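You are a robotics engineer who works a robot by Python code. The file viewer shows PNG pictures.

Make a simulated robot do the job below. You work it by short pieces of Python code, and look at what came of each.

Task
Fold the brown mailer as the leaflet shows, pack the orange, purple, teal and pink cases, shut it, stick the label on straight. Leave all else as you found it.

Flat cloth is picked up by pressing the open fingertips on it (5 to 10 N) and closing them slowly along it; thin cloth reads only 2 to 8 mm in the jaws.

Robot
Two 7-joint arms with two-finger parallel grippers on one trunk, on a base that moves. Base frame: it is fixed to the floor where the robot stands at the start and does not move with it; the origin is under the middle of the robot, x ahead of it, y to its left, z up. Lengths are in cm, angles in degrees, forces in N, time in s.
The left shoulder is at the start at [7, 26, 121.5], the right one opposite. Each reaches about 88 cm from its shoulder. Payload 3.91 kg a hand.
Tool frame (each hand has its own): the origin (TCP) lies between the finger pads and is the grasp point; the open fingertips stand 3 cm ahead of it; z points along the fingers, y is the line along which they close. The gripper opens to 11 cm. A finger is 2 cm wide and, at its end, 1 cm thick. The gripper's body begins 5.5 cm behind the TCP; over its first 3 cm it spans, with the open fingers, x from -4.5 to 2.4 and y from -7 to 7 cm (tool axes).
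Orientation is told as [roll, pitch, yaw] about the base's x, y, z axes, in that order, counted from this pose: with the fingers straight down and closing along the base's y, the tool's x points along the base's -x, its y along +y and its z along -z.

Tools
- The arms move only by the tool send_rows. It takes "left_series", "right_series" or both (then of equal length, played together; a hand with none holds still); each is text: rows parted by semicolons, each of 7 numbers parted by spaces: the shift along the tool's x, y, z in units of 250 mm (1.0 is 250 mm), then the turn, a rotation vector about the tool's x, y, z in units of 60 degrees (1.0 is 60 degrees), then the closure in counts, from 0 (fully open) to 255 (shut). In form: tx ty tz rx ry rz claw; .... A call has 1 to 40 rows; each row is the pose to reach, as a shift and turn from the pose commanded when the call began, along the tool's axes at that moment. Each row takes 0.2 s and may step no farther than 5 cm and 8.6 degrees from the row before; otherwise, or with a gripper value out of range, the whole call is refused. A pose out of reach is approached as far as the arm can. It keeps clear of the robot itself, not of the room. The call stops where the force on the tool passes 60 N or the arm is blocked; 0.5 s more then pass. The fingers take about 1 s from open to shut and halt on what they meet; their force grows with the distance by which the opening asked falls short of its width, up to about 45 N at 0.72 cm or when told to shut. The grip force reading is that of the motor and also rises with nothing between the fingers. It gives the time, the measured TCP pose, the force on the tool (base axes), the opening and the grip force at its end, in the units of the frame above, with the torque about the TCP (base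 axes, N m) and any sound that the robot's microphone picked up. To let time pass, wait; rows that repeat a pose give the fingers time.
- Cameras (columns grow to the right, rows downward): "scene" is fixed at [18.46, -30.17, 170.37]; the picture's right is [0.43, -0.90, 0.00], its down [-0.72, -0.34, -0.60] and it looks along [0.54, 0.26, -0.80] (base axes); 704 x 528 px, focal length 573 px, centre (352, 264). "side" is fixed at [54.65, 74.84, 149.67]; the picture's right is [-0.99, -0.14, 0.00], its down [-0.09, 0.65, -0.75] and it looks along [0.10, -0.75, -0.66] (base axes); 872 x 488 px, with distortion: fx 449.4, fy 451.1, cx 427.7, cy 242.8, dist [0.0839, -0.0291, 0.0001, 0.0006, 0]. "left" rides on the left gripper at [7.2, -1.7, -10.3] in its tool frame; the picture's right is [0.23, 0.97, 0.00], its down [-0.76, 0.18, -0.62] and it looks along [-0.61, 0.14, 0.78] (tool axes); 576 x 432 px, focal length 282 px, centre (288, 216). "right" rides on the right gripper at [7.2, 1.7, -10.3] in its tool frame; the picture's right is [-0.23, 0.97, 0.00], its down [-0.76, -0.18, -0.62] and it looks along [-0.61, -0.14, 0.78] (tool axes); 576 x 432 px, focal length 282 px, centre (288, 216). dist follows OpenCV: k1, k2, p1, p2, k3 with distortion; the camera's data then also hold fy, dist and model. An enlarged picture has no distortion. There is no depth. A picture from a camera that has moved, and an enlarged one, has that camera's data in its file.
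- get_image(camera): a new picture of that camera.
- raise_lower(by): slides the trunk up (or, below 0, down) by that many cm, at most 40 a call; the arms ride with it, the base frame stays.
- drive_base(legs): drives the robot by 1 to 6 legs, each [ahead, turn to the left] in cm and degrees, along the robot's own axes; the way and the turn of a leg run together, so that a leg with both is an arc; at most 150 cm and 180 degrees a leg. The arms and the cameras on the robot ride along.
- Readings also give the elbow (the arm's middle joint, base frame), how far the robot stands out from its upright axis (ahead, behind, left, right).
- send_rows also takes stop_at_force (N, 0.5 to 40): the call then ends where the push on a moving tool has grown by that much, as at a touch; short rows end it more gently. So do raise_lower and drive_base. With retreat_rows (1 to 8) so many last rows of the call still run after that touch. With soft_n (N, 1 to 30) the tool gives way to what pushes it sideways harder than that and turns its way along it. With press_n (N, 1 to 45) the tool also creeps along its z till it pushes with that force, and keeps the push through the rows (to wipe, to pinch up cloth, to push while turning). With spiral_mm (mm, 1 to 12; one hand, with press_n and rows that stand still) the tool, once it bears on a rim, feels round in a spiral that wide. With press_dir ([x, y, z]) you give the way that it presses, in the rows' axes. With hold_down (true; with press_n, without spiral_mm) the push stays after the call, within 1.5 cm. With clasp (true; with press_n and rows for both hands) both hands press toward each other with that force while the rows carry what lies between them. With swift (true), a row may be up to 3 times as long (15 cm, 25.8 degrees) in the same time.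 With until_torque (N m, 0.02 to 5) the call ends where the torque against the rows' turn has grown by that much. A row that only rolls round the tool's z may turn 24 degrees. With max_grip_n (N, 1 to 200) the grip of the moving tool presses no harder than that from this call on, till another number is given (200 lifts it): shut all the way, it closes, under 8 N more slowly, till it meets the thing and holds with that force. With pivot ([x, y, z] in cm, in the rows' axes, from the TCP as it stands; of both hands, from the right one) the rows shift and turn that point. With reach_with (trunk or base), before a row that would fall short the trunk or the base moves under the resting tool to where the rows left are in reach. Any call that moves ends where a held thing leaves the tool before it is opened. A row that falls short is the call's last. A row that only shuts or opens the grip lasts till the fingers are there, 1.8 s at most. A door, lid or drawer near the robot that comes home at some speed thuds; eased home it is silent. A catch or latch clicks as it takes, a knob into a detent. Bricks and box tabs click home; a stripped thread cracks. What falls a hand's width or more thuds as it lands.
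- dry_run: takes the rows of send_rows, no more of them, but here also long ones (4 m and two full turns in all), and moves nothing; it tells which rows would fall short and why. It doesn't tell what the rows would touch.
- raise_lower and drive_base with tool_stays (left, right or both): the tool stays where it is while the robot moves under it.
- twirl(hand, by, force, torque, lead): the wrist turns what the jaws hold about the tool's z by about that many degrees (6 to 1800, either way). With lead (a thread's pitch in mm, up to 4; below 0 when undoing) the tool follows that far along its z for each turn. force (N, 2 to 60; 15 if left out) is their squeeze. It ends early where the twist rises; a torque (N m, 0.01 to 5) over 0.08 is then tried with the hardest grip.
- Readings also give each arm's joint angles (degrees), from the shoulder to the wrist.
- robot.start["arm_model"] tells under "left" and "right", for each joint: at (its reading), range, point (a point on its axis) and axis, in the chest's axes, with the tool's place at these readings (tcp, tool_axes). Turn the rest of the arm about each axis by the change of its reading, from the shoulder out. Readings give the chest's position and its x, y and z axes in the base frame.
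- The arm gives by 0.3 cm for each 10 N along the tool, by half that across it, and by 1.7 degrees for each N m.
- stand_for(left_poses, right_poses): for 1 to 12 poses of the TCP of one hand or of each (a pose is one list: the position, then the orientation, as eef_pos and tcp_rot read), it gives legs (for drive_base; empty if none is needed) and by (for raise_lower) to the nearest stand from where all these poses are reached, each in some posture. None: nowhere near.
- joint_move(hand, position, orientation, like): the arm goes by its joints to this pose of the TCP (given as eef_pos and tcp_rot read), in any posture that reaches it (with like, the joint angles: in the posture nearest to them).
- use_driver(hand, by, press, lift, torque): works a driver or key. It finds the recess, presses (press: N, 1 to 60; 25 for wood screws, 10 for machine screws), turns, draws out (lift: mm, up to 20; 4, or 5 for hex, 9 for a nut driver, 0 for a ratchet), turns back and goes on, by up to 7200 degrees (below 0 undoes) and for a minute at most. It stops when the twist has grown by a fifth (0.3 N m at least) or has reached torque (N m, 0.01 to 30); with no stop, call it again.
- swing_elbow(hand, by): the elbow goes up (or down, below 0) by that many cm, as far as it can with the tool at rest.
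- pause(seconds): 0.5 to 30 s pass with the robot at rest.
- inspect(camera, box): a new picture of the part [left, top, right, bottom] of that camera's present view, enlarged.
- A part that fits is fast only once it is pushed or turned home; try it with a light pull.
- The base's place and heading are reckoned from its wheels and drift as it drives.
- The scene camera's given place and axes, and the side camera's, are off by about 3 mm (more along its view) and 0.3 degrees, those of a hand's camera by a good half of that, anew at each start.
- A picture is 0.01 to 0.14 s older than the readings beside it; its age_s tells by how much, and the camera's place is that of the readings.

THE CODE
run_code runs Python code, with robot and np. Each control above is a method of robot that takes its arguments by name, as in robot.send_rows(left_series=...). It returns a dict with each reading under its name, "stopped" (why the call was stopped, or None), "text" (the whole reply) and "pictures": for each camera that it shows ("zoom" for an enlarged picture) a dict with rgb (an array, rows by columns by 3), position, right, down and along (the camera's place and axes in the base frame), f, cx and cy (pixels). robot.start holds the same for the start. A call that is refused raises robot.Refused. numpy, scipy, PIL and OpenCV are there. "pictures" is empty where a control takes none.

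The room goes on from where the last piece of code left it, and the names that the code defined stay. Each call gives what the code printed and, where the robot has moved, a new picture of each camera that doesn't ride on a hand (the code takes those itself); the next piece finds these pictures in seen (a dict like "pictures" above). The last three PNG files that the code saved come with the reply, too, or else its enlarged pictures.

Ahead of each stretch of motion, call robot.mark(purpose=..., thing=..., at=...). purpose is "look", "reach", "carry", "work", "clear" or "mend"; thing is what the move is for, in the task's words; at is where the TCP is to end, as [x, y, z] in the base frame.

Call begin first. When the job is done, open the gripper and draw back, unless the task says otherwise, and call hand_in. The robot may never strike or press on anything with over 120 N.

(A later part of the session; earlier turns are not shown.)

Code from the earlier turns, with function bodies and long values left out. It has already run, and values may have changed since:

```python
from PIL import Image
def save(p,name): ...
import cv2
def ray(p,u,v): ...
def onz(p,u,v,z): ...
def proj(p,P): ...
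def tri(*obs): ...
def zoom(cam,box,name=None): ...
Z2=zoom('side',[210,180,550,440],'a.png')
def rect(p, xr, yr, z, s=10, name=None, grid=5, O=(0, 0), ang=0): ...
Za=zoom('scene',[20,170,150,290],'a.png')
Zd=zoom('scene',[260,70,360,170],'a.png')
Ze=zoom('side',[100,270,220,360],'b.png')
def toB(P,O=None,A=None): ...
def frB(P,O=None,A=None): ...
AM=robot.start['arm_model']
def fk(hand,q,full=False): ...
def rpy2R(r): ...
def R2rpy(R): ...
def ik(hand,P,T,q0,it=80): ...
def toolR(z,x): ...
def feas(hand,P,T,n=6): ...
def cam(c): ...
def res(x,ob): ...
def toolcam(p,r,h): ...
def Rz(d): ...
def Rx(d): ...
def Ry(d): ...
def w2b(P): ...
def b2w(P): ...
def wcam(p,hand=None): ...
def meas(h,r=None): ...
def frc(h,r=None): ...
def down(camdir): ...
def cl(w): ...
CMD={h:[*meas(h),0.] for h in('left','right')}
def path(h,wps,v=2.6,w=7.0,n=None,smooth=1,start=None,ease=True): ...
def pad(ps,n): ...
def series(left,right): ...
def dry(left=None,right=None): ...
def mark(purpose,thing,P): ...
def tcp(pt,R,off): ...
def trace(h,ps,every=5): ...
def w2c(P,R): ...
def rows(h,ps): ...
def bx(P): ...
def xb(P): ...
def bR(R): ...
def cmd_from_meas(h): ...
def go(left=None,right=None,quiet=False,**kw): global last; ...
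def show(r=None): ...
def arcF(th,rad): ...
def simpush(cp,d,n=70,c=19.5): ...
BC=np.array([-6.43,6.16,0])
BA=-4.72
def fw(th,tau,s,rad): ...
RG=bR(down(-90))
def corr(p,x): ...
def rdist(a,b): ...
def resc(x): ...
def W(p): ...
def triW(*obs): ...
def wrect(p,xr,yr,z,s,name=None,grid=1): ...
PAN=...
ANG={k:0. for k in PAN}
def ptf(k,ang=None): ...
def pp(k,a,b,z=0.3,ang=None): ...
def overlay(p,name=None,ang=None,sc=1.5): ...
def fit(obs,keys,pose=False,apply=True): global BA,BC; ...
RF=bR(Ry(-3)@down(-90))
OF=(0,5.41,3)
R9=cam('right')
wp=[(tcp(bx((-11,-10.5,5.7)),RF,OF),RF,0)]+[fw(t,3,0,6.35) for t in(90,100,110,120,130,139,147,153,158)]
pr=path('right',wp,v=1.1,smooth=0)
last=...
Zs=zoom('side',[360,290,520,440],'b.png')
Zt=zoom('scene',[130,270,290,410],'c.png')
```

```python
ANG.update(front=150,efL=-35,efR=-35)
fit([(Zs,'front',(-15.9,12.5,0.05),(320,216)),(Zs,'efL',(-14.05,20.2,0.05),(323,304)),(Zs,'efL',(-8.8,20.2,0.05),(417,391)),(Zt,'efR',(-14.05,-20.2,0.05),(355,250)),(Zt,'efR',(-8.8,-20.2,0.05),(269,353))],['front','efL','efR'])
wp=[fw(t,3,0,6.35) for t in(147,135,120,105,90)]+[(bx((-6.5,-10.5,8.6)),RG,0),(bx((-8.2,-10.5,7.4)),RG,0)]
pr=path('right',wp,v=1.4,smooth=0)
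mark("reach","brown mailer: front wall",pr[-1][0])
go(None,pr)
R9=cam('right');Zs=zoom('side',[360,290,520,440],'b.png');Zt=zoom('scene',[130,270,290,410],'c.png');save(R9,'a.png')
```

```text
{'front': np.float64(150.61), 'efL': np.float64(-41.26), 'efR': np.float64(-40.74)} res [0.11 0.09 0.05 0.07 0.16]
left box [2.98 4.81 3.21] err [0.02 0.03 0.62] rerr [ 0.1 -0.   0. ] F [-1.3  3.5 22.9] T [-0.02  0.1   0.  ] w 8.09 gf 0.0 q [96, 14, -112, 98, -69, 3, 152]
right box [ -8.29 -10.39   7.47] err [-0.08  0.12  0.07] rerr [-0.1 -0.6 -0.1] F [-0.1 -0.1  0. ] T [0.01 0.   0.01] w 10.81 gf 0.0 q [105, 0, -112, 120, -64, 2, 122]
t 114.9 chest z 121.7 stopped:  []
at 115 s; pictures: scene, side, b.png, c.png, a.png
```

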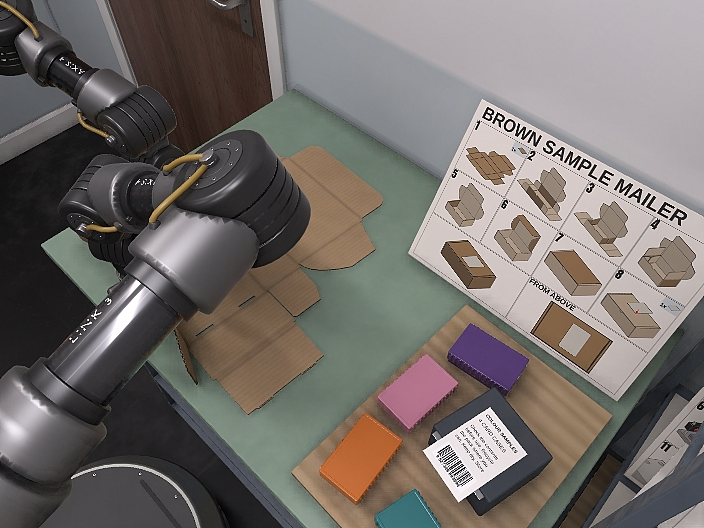

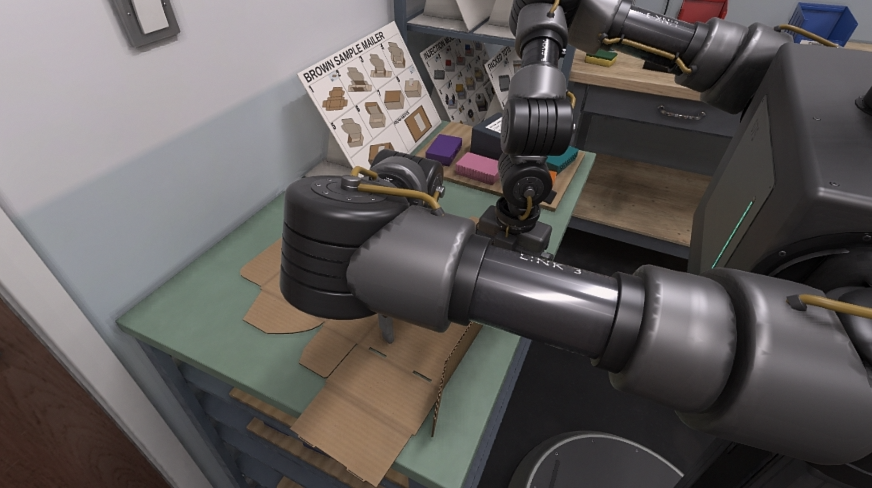

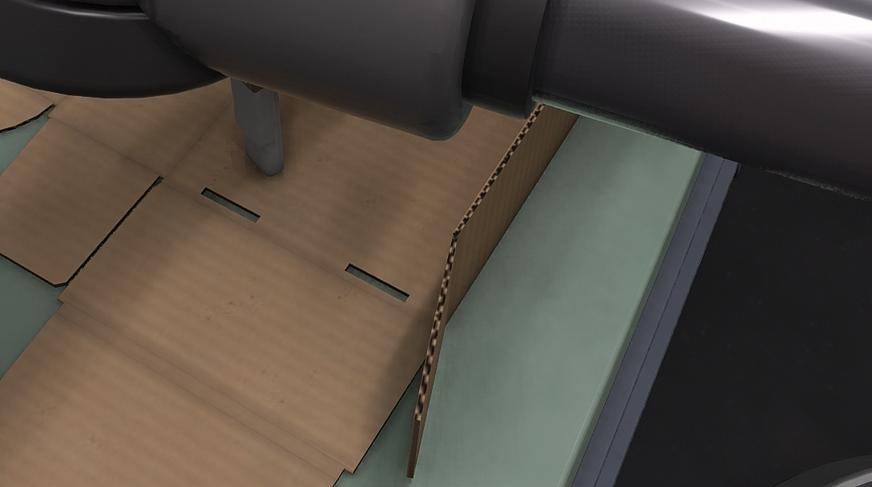

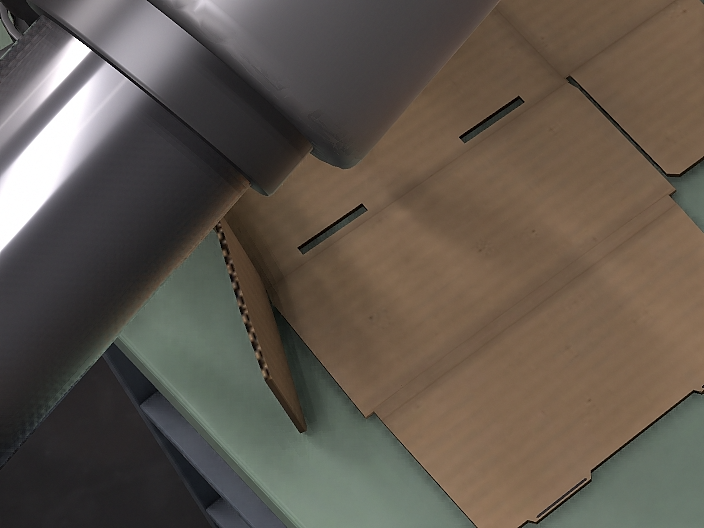

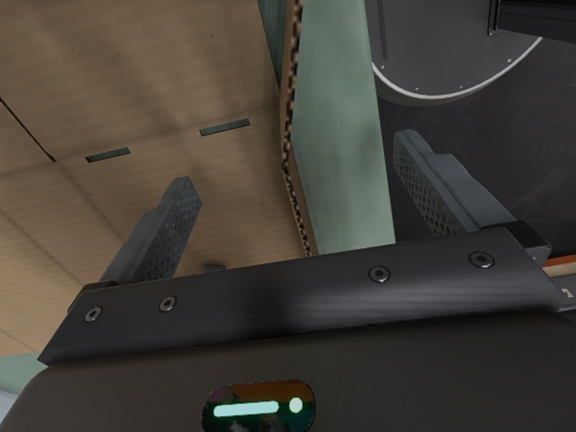

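```python
ANG.update(front=88,efL=-15,efR=-15)
fit([(Zs,'front',(-15.9,12.5,0.18),(455,233)),(Zs,'efL',(-14.05,20.2,0.18),(418,420)),(Zs,'efL',(-8.8,20.2,0.18),(411,476)),(Zt,'efR',(-14.05,-20.2,0.18),(267,378)),(Zt,'efR',(-8.8,-20.2,0.18),(303,431)),(R9,'front',(-15.9,-12.5,0.18),(285,160))],['front','efL','efR'])
```

```text
{'front': np.float64(86.29), 'efL': np.float64(-18.96), 'efR': np.float64(-18.33)} res [0.09 0.03 0.06 0.01 0.04 0.28]
at 115 s; pictures: none, as the robot has not moved
```

```python
def hboxes(h,w):
    cy=1.7 if h=='right' else -1.7
    B={}
    for s in(1,-1):
        for nm,(x,y0,y1,z0,z1) in {'tip':(1,0,1,0.8,3),'fin':(1,0,1.5,-3.7,0.8),'mnt':(1.25,0,1.7,-5.5,-3.7)}.items():
            ys=sorted([s*(w/2+y0),s*(w/2+y1)]); B[nm+'+-'[s<0]]=((-x,ys[0],z0),(x,ys[1],z1))
    B['body']=((-2.4,-5.7,-11.5),(2.4,5.7,-5.5)); B['side']=((-4.5,-3,-12),(-2.4,3,-6))
    B['cam']=((6,cy-2.3,-13.5),(10,cy+2.3,-9.3)); B['stalk']=((3,cy*.6-1,-14),(7,cy*.6+1,-11.5))
    B['flange']=((-4,-4,-15),(4,4,-11.5)); B['wrist']=((-4.8,-4.8,-24),(4.8,4.8,-15))
    return B
def drawhand(im,q,h,P,R,w,col=(255,255,0),sc=1):
    for k,(lo,hi) in hboxes(h,w).items():
        C=np.array([[x,y,z] for x in(lo[0],hi[0]) for y in(lo[1],hi[1]) for z in(lo[2],hi[2])]); uv=proj(q,C@R.T+P)*sc
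        for i in range(8):
            for j in(1,2,4):
                if not i&j: cv2.line(im,tuple(uv[i].astype(int)),tuple(uv[i|j].astype(int)),col,1,cv2.LINE_AA)
    return im
P=np.array(robot.start['left_eef_pos']);R=rpy2R(robot.start['left_tcp_rot'])
Image.fromarray(drawhand(Za['rgb'].astype(np.uint8).copy(),Za,'left',P+[0.1,0,0.4],R,11)).save('a.png')
Image.fromarray(drawhand(Z2['rgb'].astype(np.uint8).copy(),Z2,'left',P+[0.3,0,0.3],R,11)).save('b.png')
Zq=zoom('scene',[60,90,280,290])
Image.fromarray(drawhand(Zq['rgb'].astype(np.uint8).copy(),W(Zq),'left',*meas('left'),8.1)).save('c.png')
```

```text
at 115 s; pictures: a.png, b.png, c.png
```

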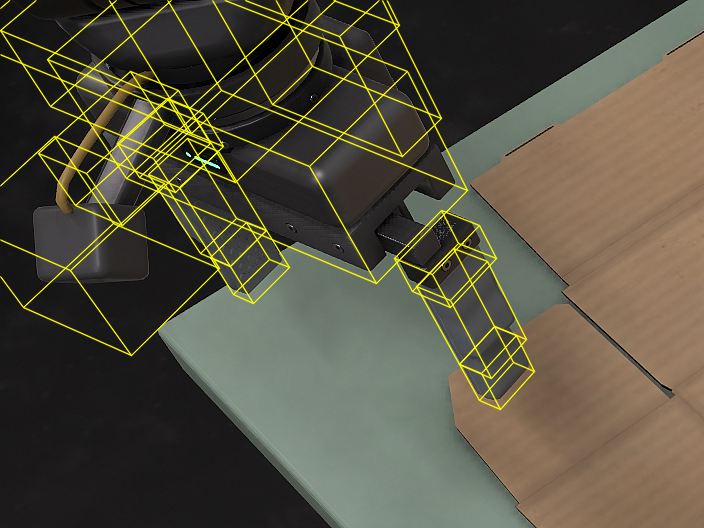

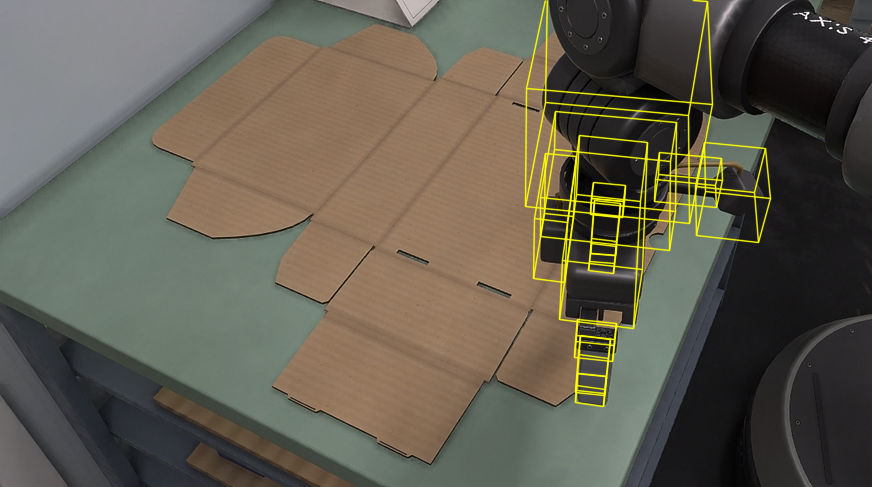

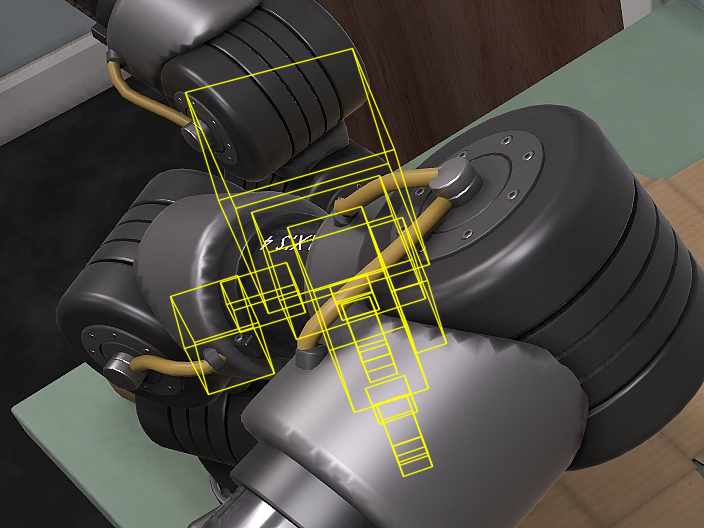

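```python
from matplotlib.path import Path as MPath
```

```text
Traceback (most recent call last):
  File "code51", line 2, in <module>
    from matplotlib.path import Path as MPath
ModuleNotFoundError: No module named 'matplotlib'
at 115 s; pictures: none, as the robot has not moved
```

```python
def hboxes(h,w):
    cy=1.9 if h=='right' else -1.9
    B={}
    for s in(1,-1):
        for nm,(x,y0,y1,z0,z1) in {'tip':(1,0,1,0.8,3),'fin':(1,0,1.5,-3.7,0.8),'mnt':(1.2,0,1.6,-5.5,-3.7)}.items():
            ys=sorted([s*(w/2+y0),s*(w/2+y1)]); B[nm+'+-'[s<0]]=((-x,ys[0],z0),(x,ys[1],z1))
    B['body']=((-2.4,-5.7,-11.5),(2.4,5.7,-5.5)); B['side']=((-4.5,-3,-12),(-2.4,3,-7))
    B['cam']=((6.5,cy-1.9,-13.3),(9.9,cy+1.9,-9.8)); B['stalk']=((3,cy*.6-.8,-13.8),(7,cy*.6+.8,-11.5))
    B['flange']=((-3.4,-3.4,-15),(3.4,3.4,-11.5)); B['wrist']=((-4.5,-4.5,-24),(4.5,4.5,-15))
    return B
PPT={}
for k,v in PAN.items():
    poly=np.array(v[3],np.float32); lo=poly.min(0);hi=poly.max(0)
    g=[(a,b) for a in np.arange(lo[0],hi[0]+.01,0.7) for b in np.arange(lo[1],hi[1]+.01,0.7) if cv2.pointPolygonTest(poly,(float(a),float(b)),False)>=0]
    for A_,B_ in zip(poly,np.roll(poly,-1,0)): g+=list(map(tuple,np.linspace(A_,B_,int(np.linalg.norm(B_-A_)/0.3)+2)))
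    PPT[k]=np.c_[np.array(g),np.full(len(g),0.18)]
def sdbox(X,lo,hi):
    d=np.maximum(np.array(lo)-X,X-np.array(hi)); return np.linalg.norm(np.maximum(d,0),axis=1)+np.minimum(d.max(1),0)
def handpts(h,w):
    out=[]
    for k,(lo,hi) in hboxes(h,w).items():
        out+=[(x,y,z) for x in np.linspace(lo[0],hi[0],4) for y in np.linspace(lo[1],hi[1],4) for z in np.linspace(lo[2],hi[2],5)]
    return np.array(out)
TABLE=((-20.9,-63,-3.2),(43.5,32.3,0.05))
def clear(h,P,R,w,ang=None,thr=1.0,table=True):
    out={}
    for k in PAN:
        Rr,t=ptf(k,ang); X=((PPT[k]@Rr.T+t)@Rz(BA).T+BC-P)@R
        if np.linalg.norm(X-[0,0,-10],axis=1).min()>18: continue
        best=min((float(sdbox(X,lo,hi).min())-0.12,nm) for nm,(lo,hi) in hboxes(h,w).items())
        if best[0]<thr: out[k]=(round(best[0],1),best[1])
    if table:
        d=sdbox(handpts(h,w)@R.T+P,*TABLE).min()
        if d<thr: out['table']=round(float(d),1)
    return out
def handdist(PL,RL_,wl,PR,RR_,wr):
    X=(handpts('left',wl)@RL_.T+PL-PR)@RR_
    return round(min(float(sdbox(X,lo,hi).min()) for lo,hi in hboxes('right',wr).values()),1)
def ikm(h,P,R,q0,dz=0):
    p,t=w2c(np.array(P)-[0,0,dz],R); rng=np.array(AM[h]['range']); q,ok=ik(h,p,t,q0)
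    for i in range(12):
        if not ok: break
        pp_,tt,pts,axs=fk(h,q,True); J=np.vstack([np.cross(axs,pp_-pts).T/20,axs.T]); nvec=np.linalg.svd(J)[2][-1]
        cost=lambda q:np.sum(np.exp(-(q-rng[:,0])/12)+np.exp(-(rng[:,1]-q)/12))
        c=[cost(q+s*5*nvec) for s in(-1,0,1)]; s=int(np.argmin(c))-1
        if s==0: break
        q2,ok2=ik(h,p,t,np.clip(q+s*5*nvec,rng[:,0],rng[:,1]))
        if not ok2: break
        q=q2
    return q,ok,float(np.minimum(q-rng[:,0],rng[:,1]-q).min())
def pdir(az,el):  # pointing direction: heading az, el degrees below level
    return np.array([np.cos(np.radians(el))*np.cos(np.radians(az)),np.cos(np.radians(el))*np.sin(np.radians(az)),-np.sin(np.radians(el))])
def onpanel(k,a,b,R,ang,side=-1,w=0):
    # closed fingertip touching the outer (side=-1) or inner face of panel k near the flat point (a,b)
    Rr,t=ptf(k,ang); X=Rr@[a,b,0.05 if side<0 else 0.3]+t; n=side*Rr[:,2]
    C=np.array([[x,y,3] for x in(-1,1) for y in(-w/2-.9,w/2+.9)])@R.T; ctr=R@[0,0,3]
    off=((C-ctr)@n).min()
    return X-n*off-ctr
def backpose(th,gap=0.):
    ang=dict(ANG);ang['back']=th; ang['lid']=min(0,121-th); e=-np.interp(th,[135,140.5,150.6],[0,9,41]); ang['ebL']=ang['ebR']=e
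    ths=[0,30,60,90,120,150]
    z=np.array([np.interp(th,ths,v) for v in([-.42,-.42,-.45,-.46,-.36,-.2],[-.9,-.9,-.88,-.78,-.55,-.28],[.14,.08,-.1,-.42,-.75,-.94])])
    R=toolR(z,(1,0,0)); P=onpanel('back',8.1+np.interp(th,[0,150],[5.9,5.9]),np.interp(th,[0,60,150],[10.7,10.5,9.3]),R,ang)
    return bx(P-gap*ptf('back',ang)[0][:,2]),bR(R),ang
BC_,BA_=BC.copy(),BA
for cen,rot in(((-8,19.5),20),((-7.5,18.3),32),((-7,17),45)):
    BC=np.array([*cen,0]);BA=rot; print('=====',cen,rot)
    Rh=bR(Ry(-20)@down(180)); Ph=tcp(bx((-3,-2.5,0.6)),Rh,(0,0,3))
    for q0 in(last['right_joint angles'],robot.start['right_joint angles']):
        q,ok,m=ikm('right',Ph,Rh,q0); print('hold',ok,round(m),q.round())
    q=np.array([80,50,-80,70,-20,20,-20.])
    for th in(0,20,45,70,90,110,130,150):
        P,R,ang=backpose(th); q,ok,m=ikm('left',P,R,q); print(th,ok,round(m),q.round(),clear('left',P,R,0,ang,0.8),'hands',handdist(P,R,0,Ph,Rh,8), clear('right',Ph,Rh,8,ang,0.3) if th==150 else '')
BC,BA=BC_,BA_
```

```text
===== (-8, 19.5) 20
hold False 0 [ 82. -21. -95.  82. -84. -27. 172.]
hold False 0 [  98.  -23. -113.   93.  -64.  -16. -172.]
0 False 0 [ 52.  32. -90.  12.  -8. 115. -48.] {'back': (-0.1, 'fin+'), 'lid': (0.3, 'tip+'), 'ebL': (-0.2, 'fin+'), 'flL': (0.2, 'fin+')} hands 17.5 
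20 False 0 [ 53.  33. -88.  15.  -0. 115. -38.] {'back': (0.0, 'tip+'), 'lid': (0.7, 'tip+'), 'ebL': (0.1, 'fin+'), 'flL': (0.2, 'body')} hands 17.4 
45 True 17 [ 59.  46. -95.  42.   1.  98. -34.] {'back': (0.1, 'tip+'), 'ebL': (0.4, 'fin+'), 'flL': (0.2, 'body')} hands 16.8 
70 True 31 [  75.   53. -110.   61.  -23.   84.  -48.] {'back': (0.1, 'tip+'), 'lid': (0.8, 'tip+'), 'ebL': (0.7, 'fin+'), 'flL': (0.3, 'body')} hands 15.6 
90 True 36 [  84.   56. -111.   73.  -45.   68.  -54.] {'back': (0.1, 'tip+'), 'lid': (0.6, 'tip+'), 'ebL': (0.8, 'tip-')} hands 13.8 
110 True 33 [  92.   59. -112.   88.  -51.   48.  -41.] {'back': (0.2, 'tip-'), 'lid': (0.8, 'tip+')} hands 11.8 
130 True 27 [  97.   58. -111.  101.  -57.   30.  -28.] {'back': (-0.0, 'tip-')} hands 9.6 
150 True 25 [ 101.   54. -115.  111.  -59.   16.  -14.] {'back': (0.2, 'tip-')} hands 7.6 {'floor': (-0.0, 'tip+'), 'front': (0.2, 'body'), 'lid': (-1.2, 'flange'), 'tuck': (-3.4, 'wrist'), 'table': 0.2}
===== (-7.5, 18.3) 32
hold True 6 [  88.  -17. -103.   89.  -72.  -21.  163.]
hold False 0 [ 108.  -23. -125.  101.  -46.  -14. -172.]
0 True 22 [ 41.  48. -74.  46.  -3.  93. -44.] {'back': (-0.1, 'fin+'), 'lid': (0.3, 'tip+'), 'ebL': (-0.2, 'fin+'), 'flL': (0.2, 'fin+')} hands 17.5 
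20 True 28 [ 42.  52. -75.  54.  -0.  87. -39.] {'back': (0.0, 'tip+'), 'lid': (0.7, 'tip+'), 'ebL': (0.1, 'fin+'), 'flL': (0.2, 'body')} hands 17.4 
45 True 36 [ 49.  59. -82.  65.  -6.  79. -40.] {'back': (0.1, 'tip+'), 'ebL': (0.4, 'fin+'), 'flL': (0.2, 'body')} hands 16.8 
70 True 49 [ 60.  65. -87.  78. -25.  66. -45.] {'back': (0.1, 'tip+'), 'lid': (0.8, 'tip+'), 'ebL': (0.7, 'fin+'), 'flL': (0.3, 'body')} hands 15.6 
90 True 47 [ 71.  68. -92.  90. -37.  52. -39.] {'back': (0.1, 'tip+'), 'lid': (0.6, 'tip+'), 'ebL': (0.8, 'tip-')} hands 13.8 
110 True 39 [  84.   68. -100.  101.  -45.   35.  -27.] {'back': (0.2, 'tip-'), 'lid': (0.8, 'tip+')} hands 11.8 
130 True 31 [  92.   65. -104.  111.  -53.   20.  -13.] {'back': (-0.0, 'tip-')} hands 9.6 
150 True 26 [  99.   57. -113.  118.  -57.    8.    1.] {'back': (0.2, 'tip-')} hands 7.6 {'floor': (-0.0, 'tip+'), 'front': (0.2, 'body'), 'lid': (-1.2, 'flange'), 'tuck': (-3.4, 'wrist'), 'table': 0.2}
===== (-7, 17) 45
hold True 12 [  90.  -11. -105.   92.  -64.  -17.  147.]
hold False 0 [ 111.  -23. -125.  103.  -48.  -13. -172.]
0 True 43 [ 20.  57. -53.  70.  -1.  72. -46.] {'back': (-0.1, 'fin+'), 'lid': (0.3, 'tip+'), 'ebL': (-0.2, 'fin+'), 'flL': (0.2, 'fin+')} hands 17.5 
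20 True 47 [ 20.  60. -52.  75.  -2.  68. -44.] {'back': (0.0, 'tip+'), 'lid': (0.7, 'tip+'), 'ebL': (0.1, 'fin+'), 'flL': (0.2, 'body')} hands 17.4 
45 True 55 [ 24.  67. -57.  85.  -3.  60. -39.] {'back': (0.1, 'tip+'), 'ebL': (0.4, 'fin+'), 'flL': (0.2, 'body')} hands 16.8 
70 True 48 [ 32.  74. -61.  96. -15.  48. -35.] {'back': (0.1, 'tip+'), 'lid': (0.8, 'tip+'), 'ebL': (0.7, 'fin+'), 'flL': (0.3, 'body')} hands 15.6 
90 True 38 [ 49.  77. -73. 106. -25.  35. -27.] {'back': (0.1, 'tip+'), 'lid': (0.6, 'tip+'), 'ebL': (0.8, 'tip-')} hands 13.8 
110 True 29 [ 71.  76. -87. 115. -39.  20. -13.] {'back': (0.2, 'tip-'), 'lid': (0.8, 'tip+')} hands 11.8 
130 True 21 [  89.   69. -102.  123.  -49.    8.    3.] {'back': (-0.0, 'tip-')} hands 9.6 
150 True 17 [  97.   58. -110.  127.  -57.   -1.   20.] {'back': (0.2, 'tip-')} hands 7.6 {'floor': (-0.0, 'tip+'), 'front': (0.2, 'body'), 'lid': (-1.2, 'flange'), 'tuck': (-3.4, 'wrist'), 'table': 0.2}
at 115 s; pictures: none, as the robot has not moved
```

```python
print(triW((Zd,266,98),(Ze,204,270)), onz(W(Za),158,329,0.05))
NC=np.array([-7.2,17.8,0]);NA=40.
BC,BA=NC,NA
Rh=bR(Ry(-20)@down(180)); Ph=tcp(bx((-3,-4,0.6)),Rh,(0,0,3))
for th in(0,10,20):
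    P,R,ang=backpose(th); print(th,clear('left',P,R,0,ang,2.5))
P,R,ang=backpose(150); ang['lid']=-40; print(clear('left',P,R,0,ang,3),clear('right',Ph,Rh,7,ang,2),handdist(P,R,0,Ph,Rh,7))
Pu,Ru,_=backpose(0,1.2); Ppre=Pu-9*Ru[:,2]+[0,0,-0.5]; print(Pu,Ppre,clear('left',Ppre,Ru,0,None,3))
BC,BA=BC_,BA_
g=np.array([-8.3,-10.5,6.2]); RG=bR(down(-90))
PL,RL_,c=CMD['left']; PL=meas('left')[0]
pl1=path('left',[(PL+[0,0,2.5],),(PL+[1,4,10],Rz(-8)@RL_,cl(6))],v=1.6,n=10)
pr1=path('right',[(bx(g),RG,cl(2.0))],n=7); pr1+=[(pr1[-1][0],RG,255)]*3
def slide(h,g,Rg,C0,A0_,C1,A1_,n,c=255,lift=0):
    out=[]
    for i in range(1,n+1):
        s=i/n; s=s*s*(3-2*s); A=A0_+s*(A1_-A0_); out.append((C0+s*(C1-C0)+Rz(A)@g+[0,0,lift*np.sin(np.pi*s)],Rz(A)@Rg,c))
    return out
n=32
pr2=slide('right',g,down(-90),BC,BA,NC,NA,22)
Rm=toolR(pdir(-70,55),(1,0.9,0))
pl2=path('left',[((0,30,16),toolR(pdir(-75,80),(0,1,0)),cl(4)),((-4,46,10),Rm,cl(1)),(Ppre+[-1,3,1],Ru,255),(Ppre,Ru,255)],start=pl1[-1],v=2.6,w=7.5); print(len(pl2))
pr2=pad(pr2,len(pl2))
for i in range(0,len(pl2),2):
    s=min(1,(i+1)/22); s=s*s*(3-2*s); BC=BC_+s*(NC-BC_);BA=BA_+s*(NA-BA_)
    print(i,pl2[i][0].round(1),clear('left',pl2[i][0],pl2[i][1],11*(1-pl2[i][2]/255),None,3),handdist(*pl2[i][:2],4,*pr2[i][:2],0))
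BC,BA=BC_,BA_
dry(pl1[1::2]+pl2[::2]+[pl2[-1]],pr1[1::2]+pr2[::2]+[pr2[-1]])
```

```text
(array([43.59, 31.67,  0.09]), [0.02, 0.02]) [-21.21008728  31.45185823   0.05      ]
0 {'back': (-0.1, 'fin+'), 'lid': (0.3, 'tip+'), 'ebL': (-0.2, 'fin+'), 'flL': (0.2, 'fin+'), 'table': 2.3}
10 {'back': (-0.0, 'tip+'), 'lid': (0.5, 'tip+'), 'ebL': (-0.1, 'fin+'), 'flL': (0.2, 'fin+'), 'table': 2.4}
20 {'back': (0.0, 'tip+'), 'lid': (0.7, 'tip+'), 'ebL': (0.1, 'fin+'), 'flL': (0.2, 'body'), 'table': 2.3}
{'floor': (3.0, 'tip-'), 'back': (0.2, 'tip-'), 'lid': (0.9, 'tip+'), 'ebL': (2.0, 'tip-'), 'flL': (1.6, 'tip-')} {'floor': (-0.0, 'tip+'), 'front': (0.2, 'body'), 'lid': (0.7, 'side'), 'tuck': (0.7, 'wrist'), 'table': 0.2} 8.8
[-4.12121518 37.86533843 -2.5224146 ] [-6.42524507 46.47424748 -4.27865153] {}
28
0 [-1.8 15.4 13.3] {} 11.5
2 [-1.4 18.5 13.9] {} 13.7
4 [-1.  22.2 14.6] {} 16.9
6 [-0.5 26.  15.3] {} 20.4
8 [-0.2 29.8 15.7] {} 23.4
10 [-1.  33.9 14.5] {} 26.9
12 [-2.  38.1 13. ] {} 29.5
14 [-3.1 42.3 11.4] {} 32.3
16 [-4.1 45.8  9.5] {} 33.8
18 [-4.9 46.9  6.7] {} 33.8
20 [-5.6 47.6  3.7] {'flL': (2.2, 'tip-')} 34.4
22 [-6.4 48.4  0.8] {'flL': (2.1, 'tip+')} 36.0
24 [-7.1 49.  -2.2] {} 37.8
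26 [-6.7 47.4 -4. ] {} 36.9
every row is in reach
at 115 s; pictures: scene, side
```

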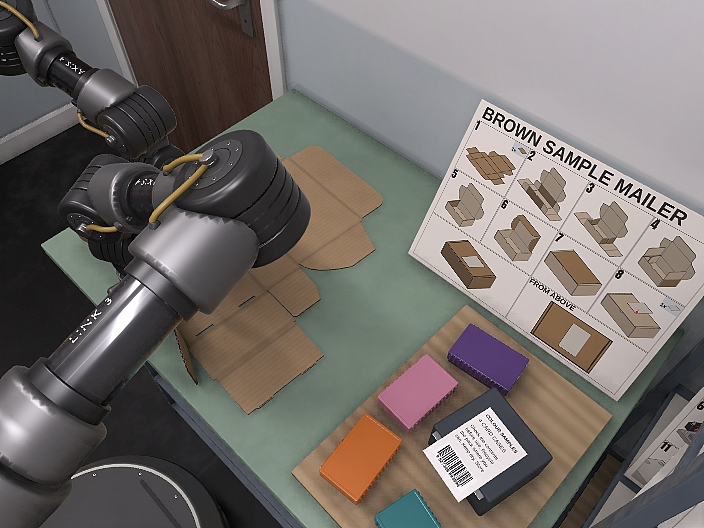

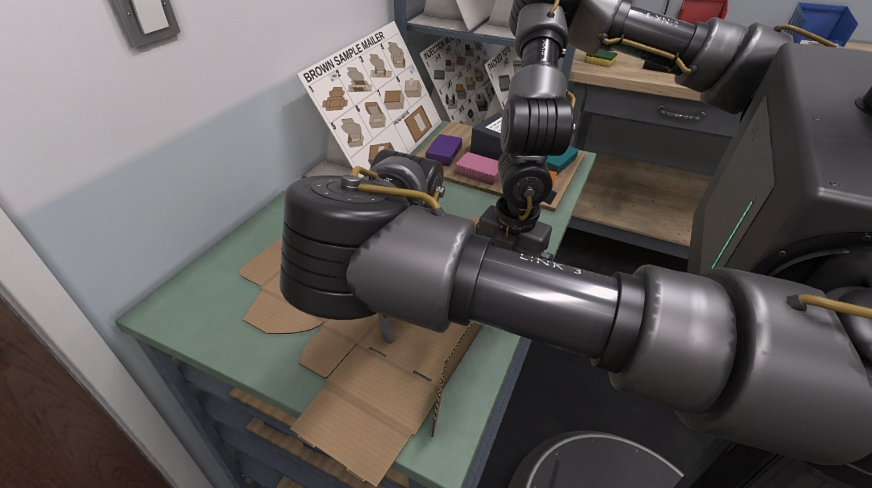

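```python
TABLE=((-20.9,-63,-3.2),(43.5,31.6,0.05)); NC=np.array([-7.2,17.3,0])
BC,BA=NC,NA; Pu,Ru,_=backpose(0,1.2); Ppre=Pu-9.5*Ru[:,2]+[0,0,-0.3]; BC,BA=BC_,BA_
mark("reach","brown mailer: front wall",bx(g))
go(pl1,pr1,max_grip_n=30)
pr2=slide('right',g+[0,0,0.1],down(-90),BC,BA,NC,NA,22)
pl2=path('left',[((0,30,16),toolR(pdir(-75,80),(0,1,0)),cl(4)),((-5,47.5,10),Rm,cl(1)),(Ppre+[-1.5,4,1],Ru,255),(Ppre,Ru,255)],v=2.6,w=7.5)
mark("carry","brown mailer: rear corner over the table's edge",pr2[-1][0])
go(pl2,pr2)
BC,BA=NC.copy(),NA
La=cam('left');Ra=cam('right');overlay(La,'a.png');overlay(Ra,'b.png');Zt=zoom('scene',[20,70,320,340]);overlay(Zt,'c.png')
```

```text
left box [ 3.59  8.91 12.95] err [-0.05  0.03 -0.26] rerr [ 0.   0.  -0.1] F [ 0.5 -0.3  0. ] T [-0.02  0.03  0.03] w 6.01 gf 0.0 q [109, 20, -113, 104, -70, 14, 143]
right box [ -8.05 -10.6    6.06] err [ 0.24 -0.12 -0.14] rerr [ 0.2 -0.  -0. ] F [0.4 0.4 0.1] T [-0.01  0.02  0.01] w 2.4 gf 0.1 q [103, 0, -113, 119, -63, 1, 121]
t 118.1 chest z 121.64 stopped:  []
left box [-3.61 40.11 -4.48] err [ 0.07 -0.03 -0.33] rerr [-0.2 -0.1 -0.1] F [-0.1 -1.   0. ] T [0.01 0.   0.  ] w 0.02 gf 5.6 q [29, 46, -60, 30, 19, 105, -26]
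right box [-0.38 -2.15  6.39] err [-0.03  0.11  0.09] rerr [ 0.1 -0.2 -0.3] F [ 0.6  0.1 -0.5] T [-0.08 -0.09 -0.03] w 0.26 gf 29.2 q [105, -10, -118, 92, -58, 14, 62]
t 125.3 chest z 121.54 stopped:  []
at 125 s; pictures: scene, side, a.png, b.png, c.png
```

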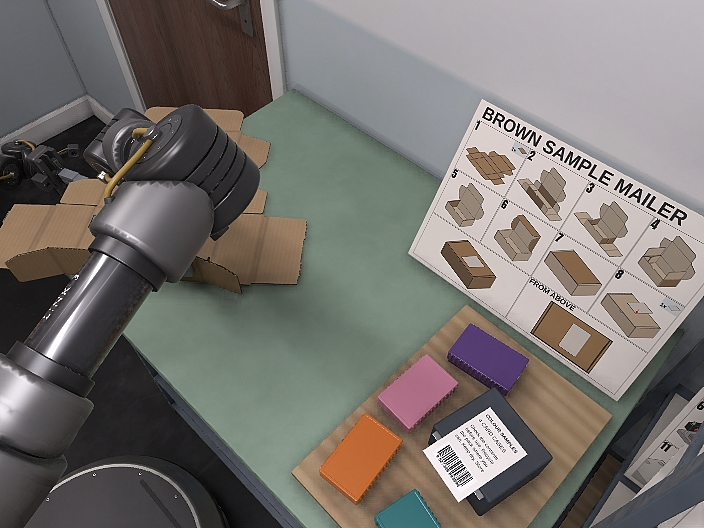

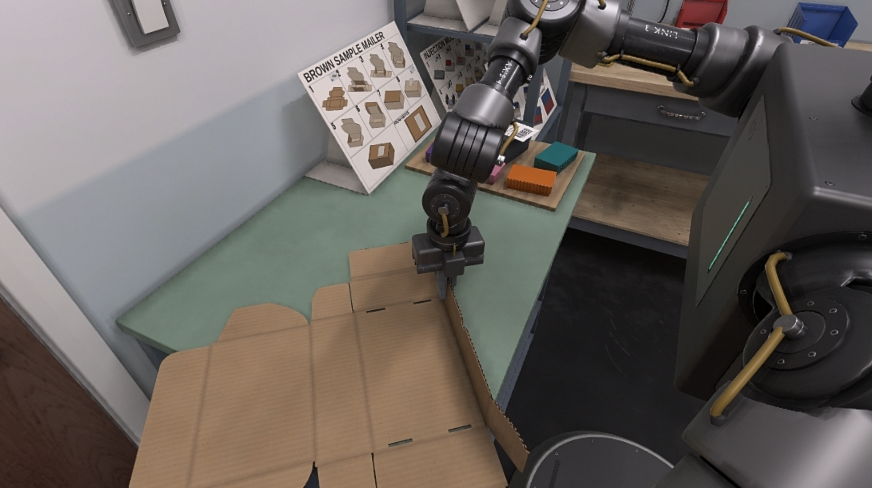

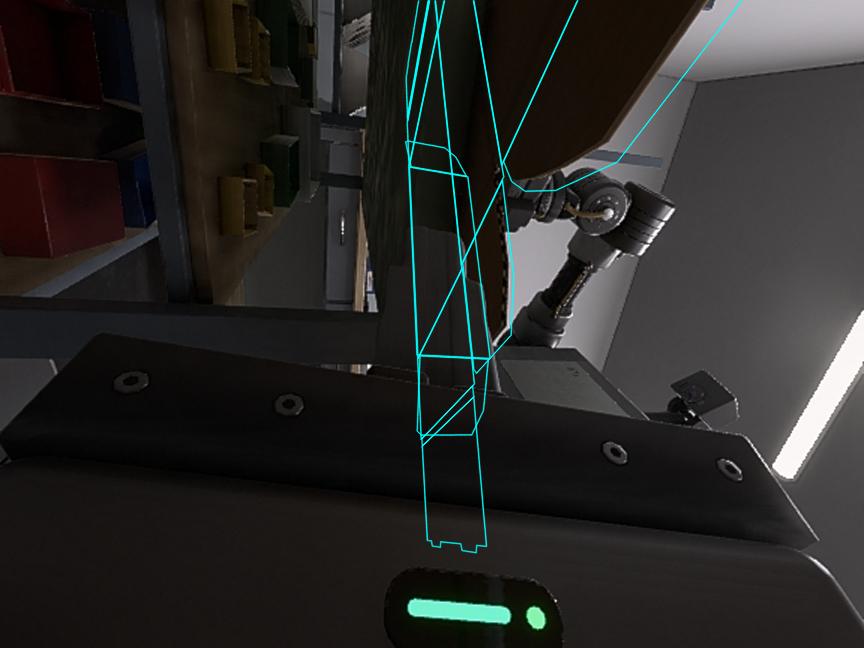

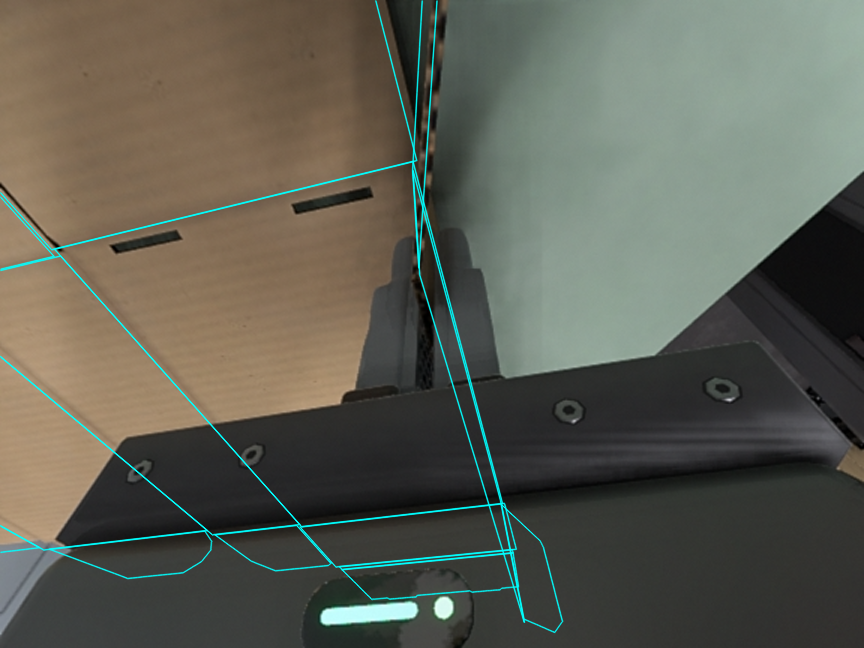

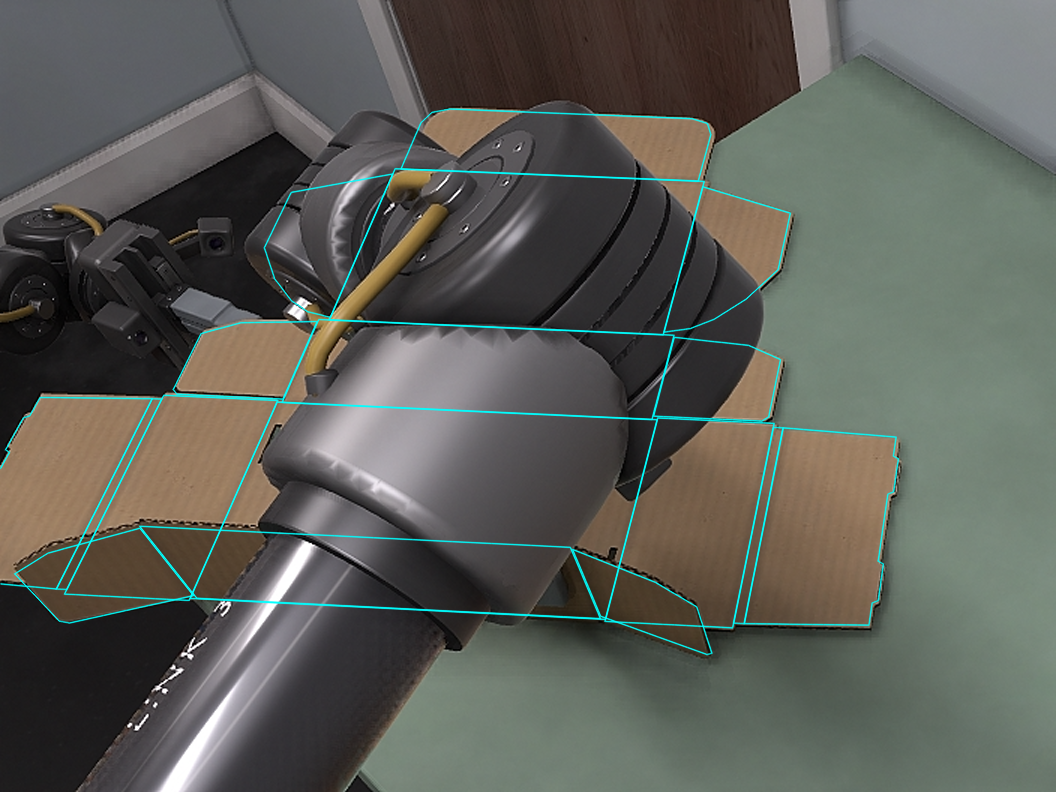

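```python
Zs=zoom('side',[290,270,560,488]); overlay(Zs,'a.png',sc=1)
Rh=bR(Ry(-20)@down(180)); Ph=tcp(bx((-2.8,-4,0.65)),Rh,(0,0,3))
P,R,c=CMD['right']
pr=[(P,R,cl(3))]+path('right',[(P+[0,0,2],None,cl(4)),(bx((-7.6,-10,12)),bR(Ry(-2)@down(-98)),cl(5)),(bx((-3.2,-6,11.8)),bR(Ry(-8)@down(-155)),cl(7)),(Ph+[0,0,4.0]+Rz(BA)@[0.6,0,0],Rh,cl(7)),(Ph+[0,0,0.4],Rh,cl(7))],v=1.9,start=(P,R,cl(3)))
for i in range(2,len(pr),2): print(i,clear('right',pr[i][0],pr[i][1],11*(1-pr[i][2]/255),None,1.0))
Pu,Ru,_=backpose(0,1.3)
pl=path('left',[(Pu,Ru,255)],n=len(pr))
dry(pl,pr)
```

```text
2 {}
4 {}
6 {'front': (0.8, 'tip+')}
8 {'front': (0.6, 'tip+')}
10 {'front': (0.8, 'tip+')}
12 {}
14 {}
16 {}
18 {}
20 {'floor': (0.4, 'tip+'), 'front': (0.6, 'body'), 'table': 0.7}
every row is in reach
at 125 s; pictures: scene, side, a.png
```

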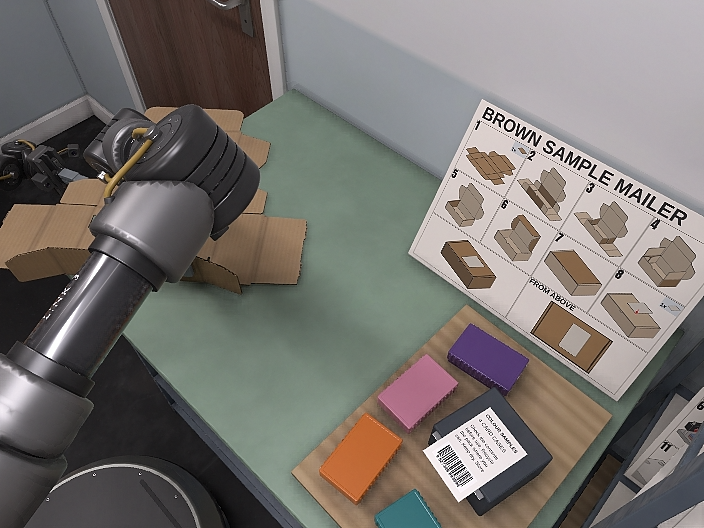

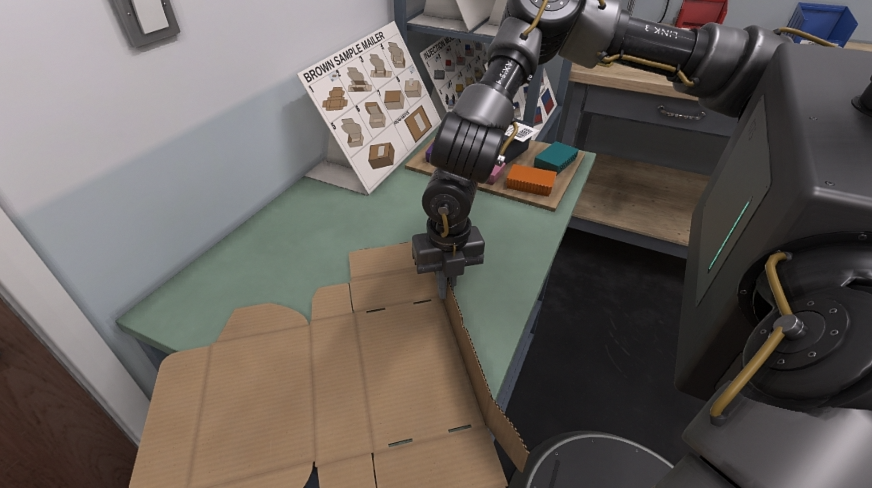

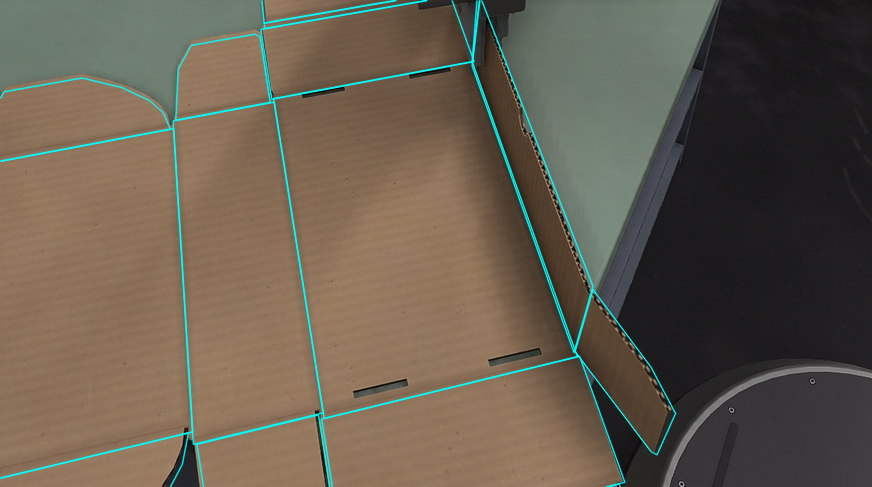

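```python
BC=BC+Rz(BA)@[0.05,-0.15,0]
mark("reach","brown mailer: floor and back wall",Ph)
go(pl,pr,max_grip_n=200)
def hold(h,n=25,k=6):
    P,R,c=CMD[h]; ps=[(P,R,c)]*k; d=[float(x) for x in R.T@[0,0,-1.]]
    return go(ps if h=='left' else None,ps if h=='right' else None,press_n=n,press_dir=d,hold_down=True)
mark("work","brown mailer: hold the floor down",Ph)
hold('right',25)
La=cam('left');Ra=cam('right');overlay(La,'a.png');overlay(Ra,'b.png')
```

```text
left box [15.28 13.51 -3.09] err [ 0.08  0.03 -0.47] rerr [-0.2 -0.1 -0.1] F [ 0.1 -0.2 -0.1] T [ 0.02 -0.    0.01] w 0.02 gf 5.7 q [30, 52, -70, 56, 27, 82, -23]
right box [-3.76 -4.09  3.8 ] err [ 0.25 -0.11 -0.07] rerr [ 0.3 -0.2  0. ] F [-0.1  0.2  0.2] T [-0.02 -0.02  0.01] w 6.95 gf 0.0 q [93, -12, -108, 93, -63, -16, 154]
t 130.0 chest z 121.52 stopped:  []
left box [15.18 13.64 -2.83] err [-0.08  0.06 -0.21] rerr [-0.1 -0.1 -0.1] F [-0.6  0.1  0.2] T [-0.06  0.02 -0.01] w 0.02 gf 5.7 q [29, 51, -70, 56, 27, 82, -23]
   mean F [-0.17  0.14 -0.04]
right box [-3.66 -4.06  3.35] err [-0.08 -0.13  0.75] rerr [ 0.5 -0.6  0. ] F [ 1.4 -2.8 26.4] T [-0.03  0.02  0.03] w 6.95 gf 0.1 q [92, -12, -108, 93, -62, -17, 153]
   mean F [ 0.81 -1.99 17.35]
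t 131.4 chest z 121.28 stopped:  []
at 131 s; pictures: scene, side, a.png, b.png
```

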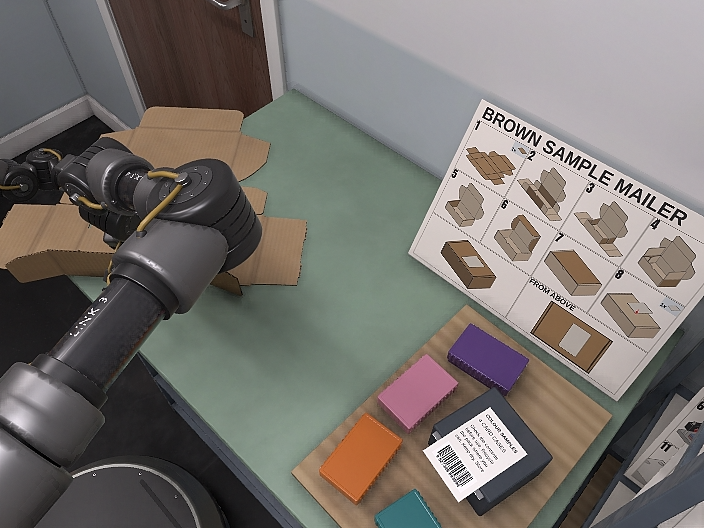

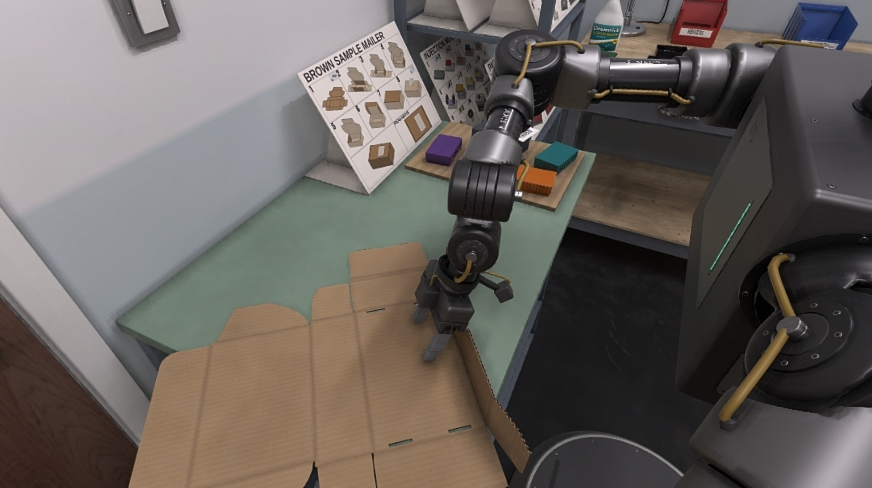

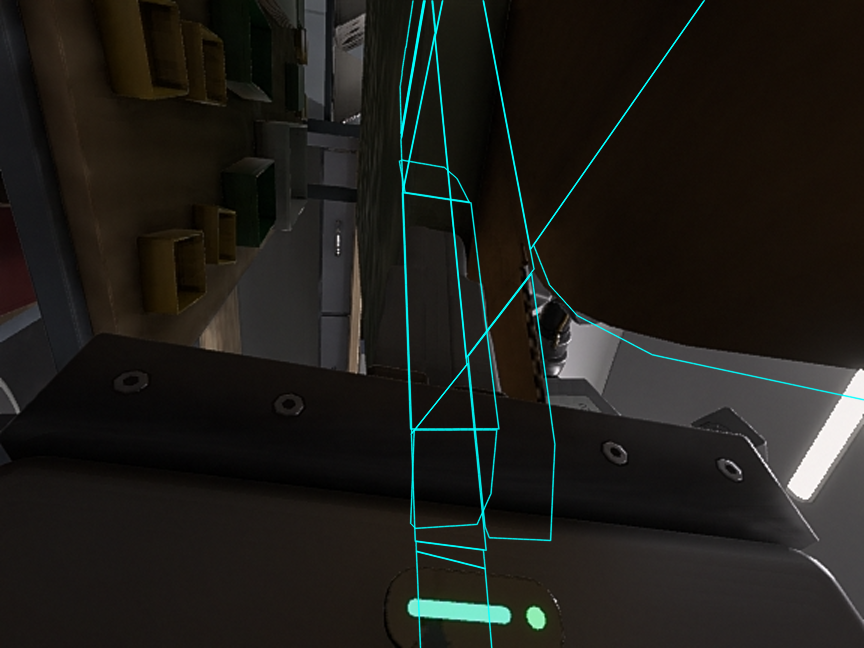

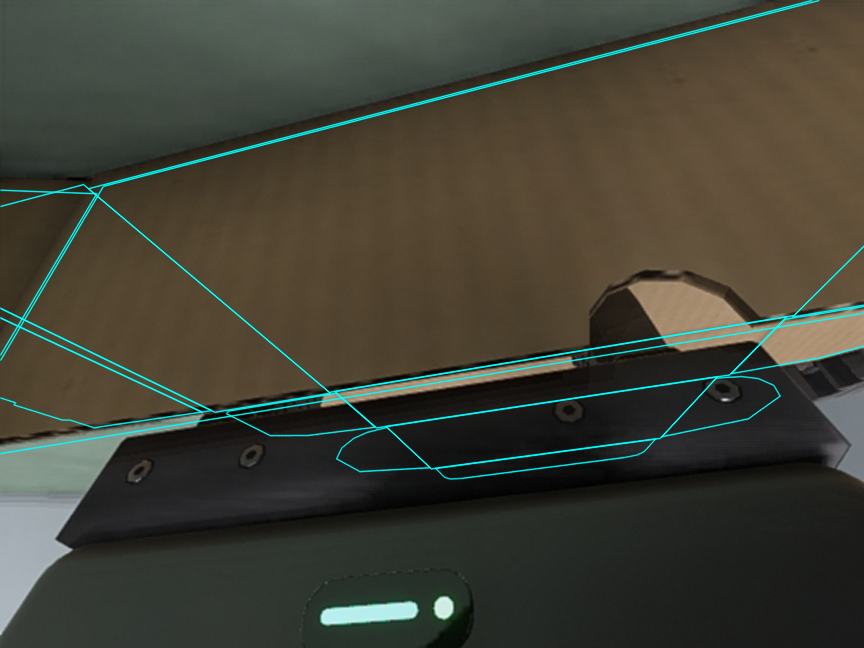

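```python
wp=[(*backpose(t)[:2],255) for t in (0,10,20,30,40,50,60,70,80,90,100,110,118,125)]
pl=path('left',wp,v=1.1,w=5,smooth=0);print(len(pl))
dry(pl)
mark("work","brown mailer: fold up the back wall",pl[-1][0])
go(pl+[pl[-1]]*2)
La=cam('left');ang=backpose(125)[2];overlay(La,'a.png',ang);Zt=zoom('scene',[20,40,320,310]);overlay(Zt,'c.png',ang)
```

```text
20
every row is in reach
left box [ 6.69 11.42  7.78] err [-0.07  0.27 -0.22] rerr [ 0.3 -0.5 -0.3] F [ 3.7  8.4 -1.1] T [ 0.08 -0.22  0.04] w 0.02 gf 6.0 q [88, 70, -102, 116, -47, 16, -7]
   mean F [ 3.29  6.76 -0.99]
right box [-3.88 -4.02  3.27] err [-0.28 -0.23  0.67] rerr [ 0.2 -0.4  0.1] F [-3.  -4.4 23.6] T [-0.1   0.09  0.04] w 6.94 gf 0.1 q [92, -12, -108, 93, -62, -17, 153]
   mean F [-2.38 -4.77 24.75]
t 135.9 chest z 121.76 stopped:  []
at 136 s; pictures: scene, side, a.png, c.png
```

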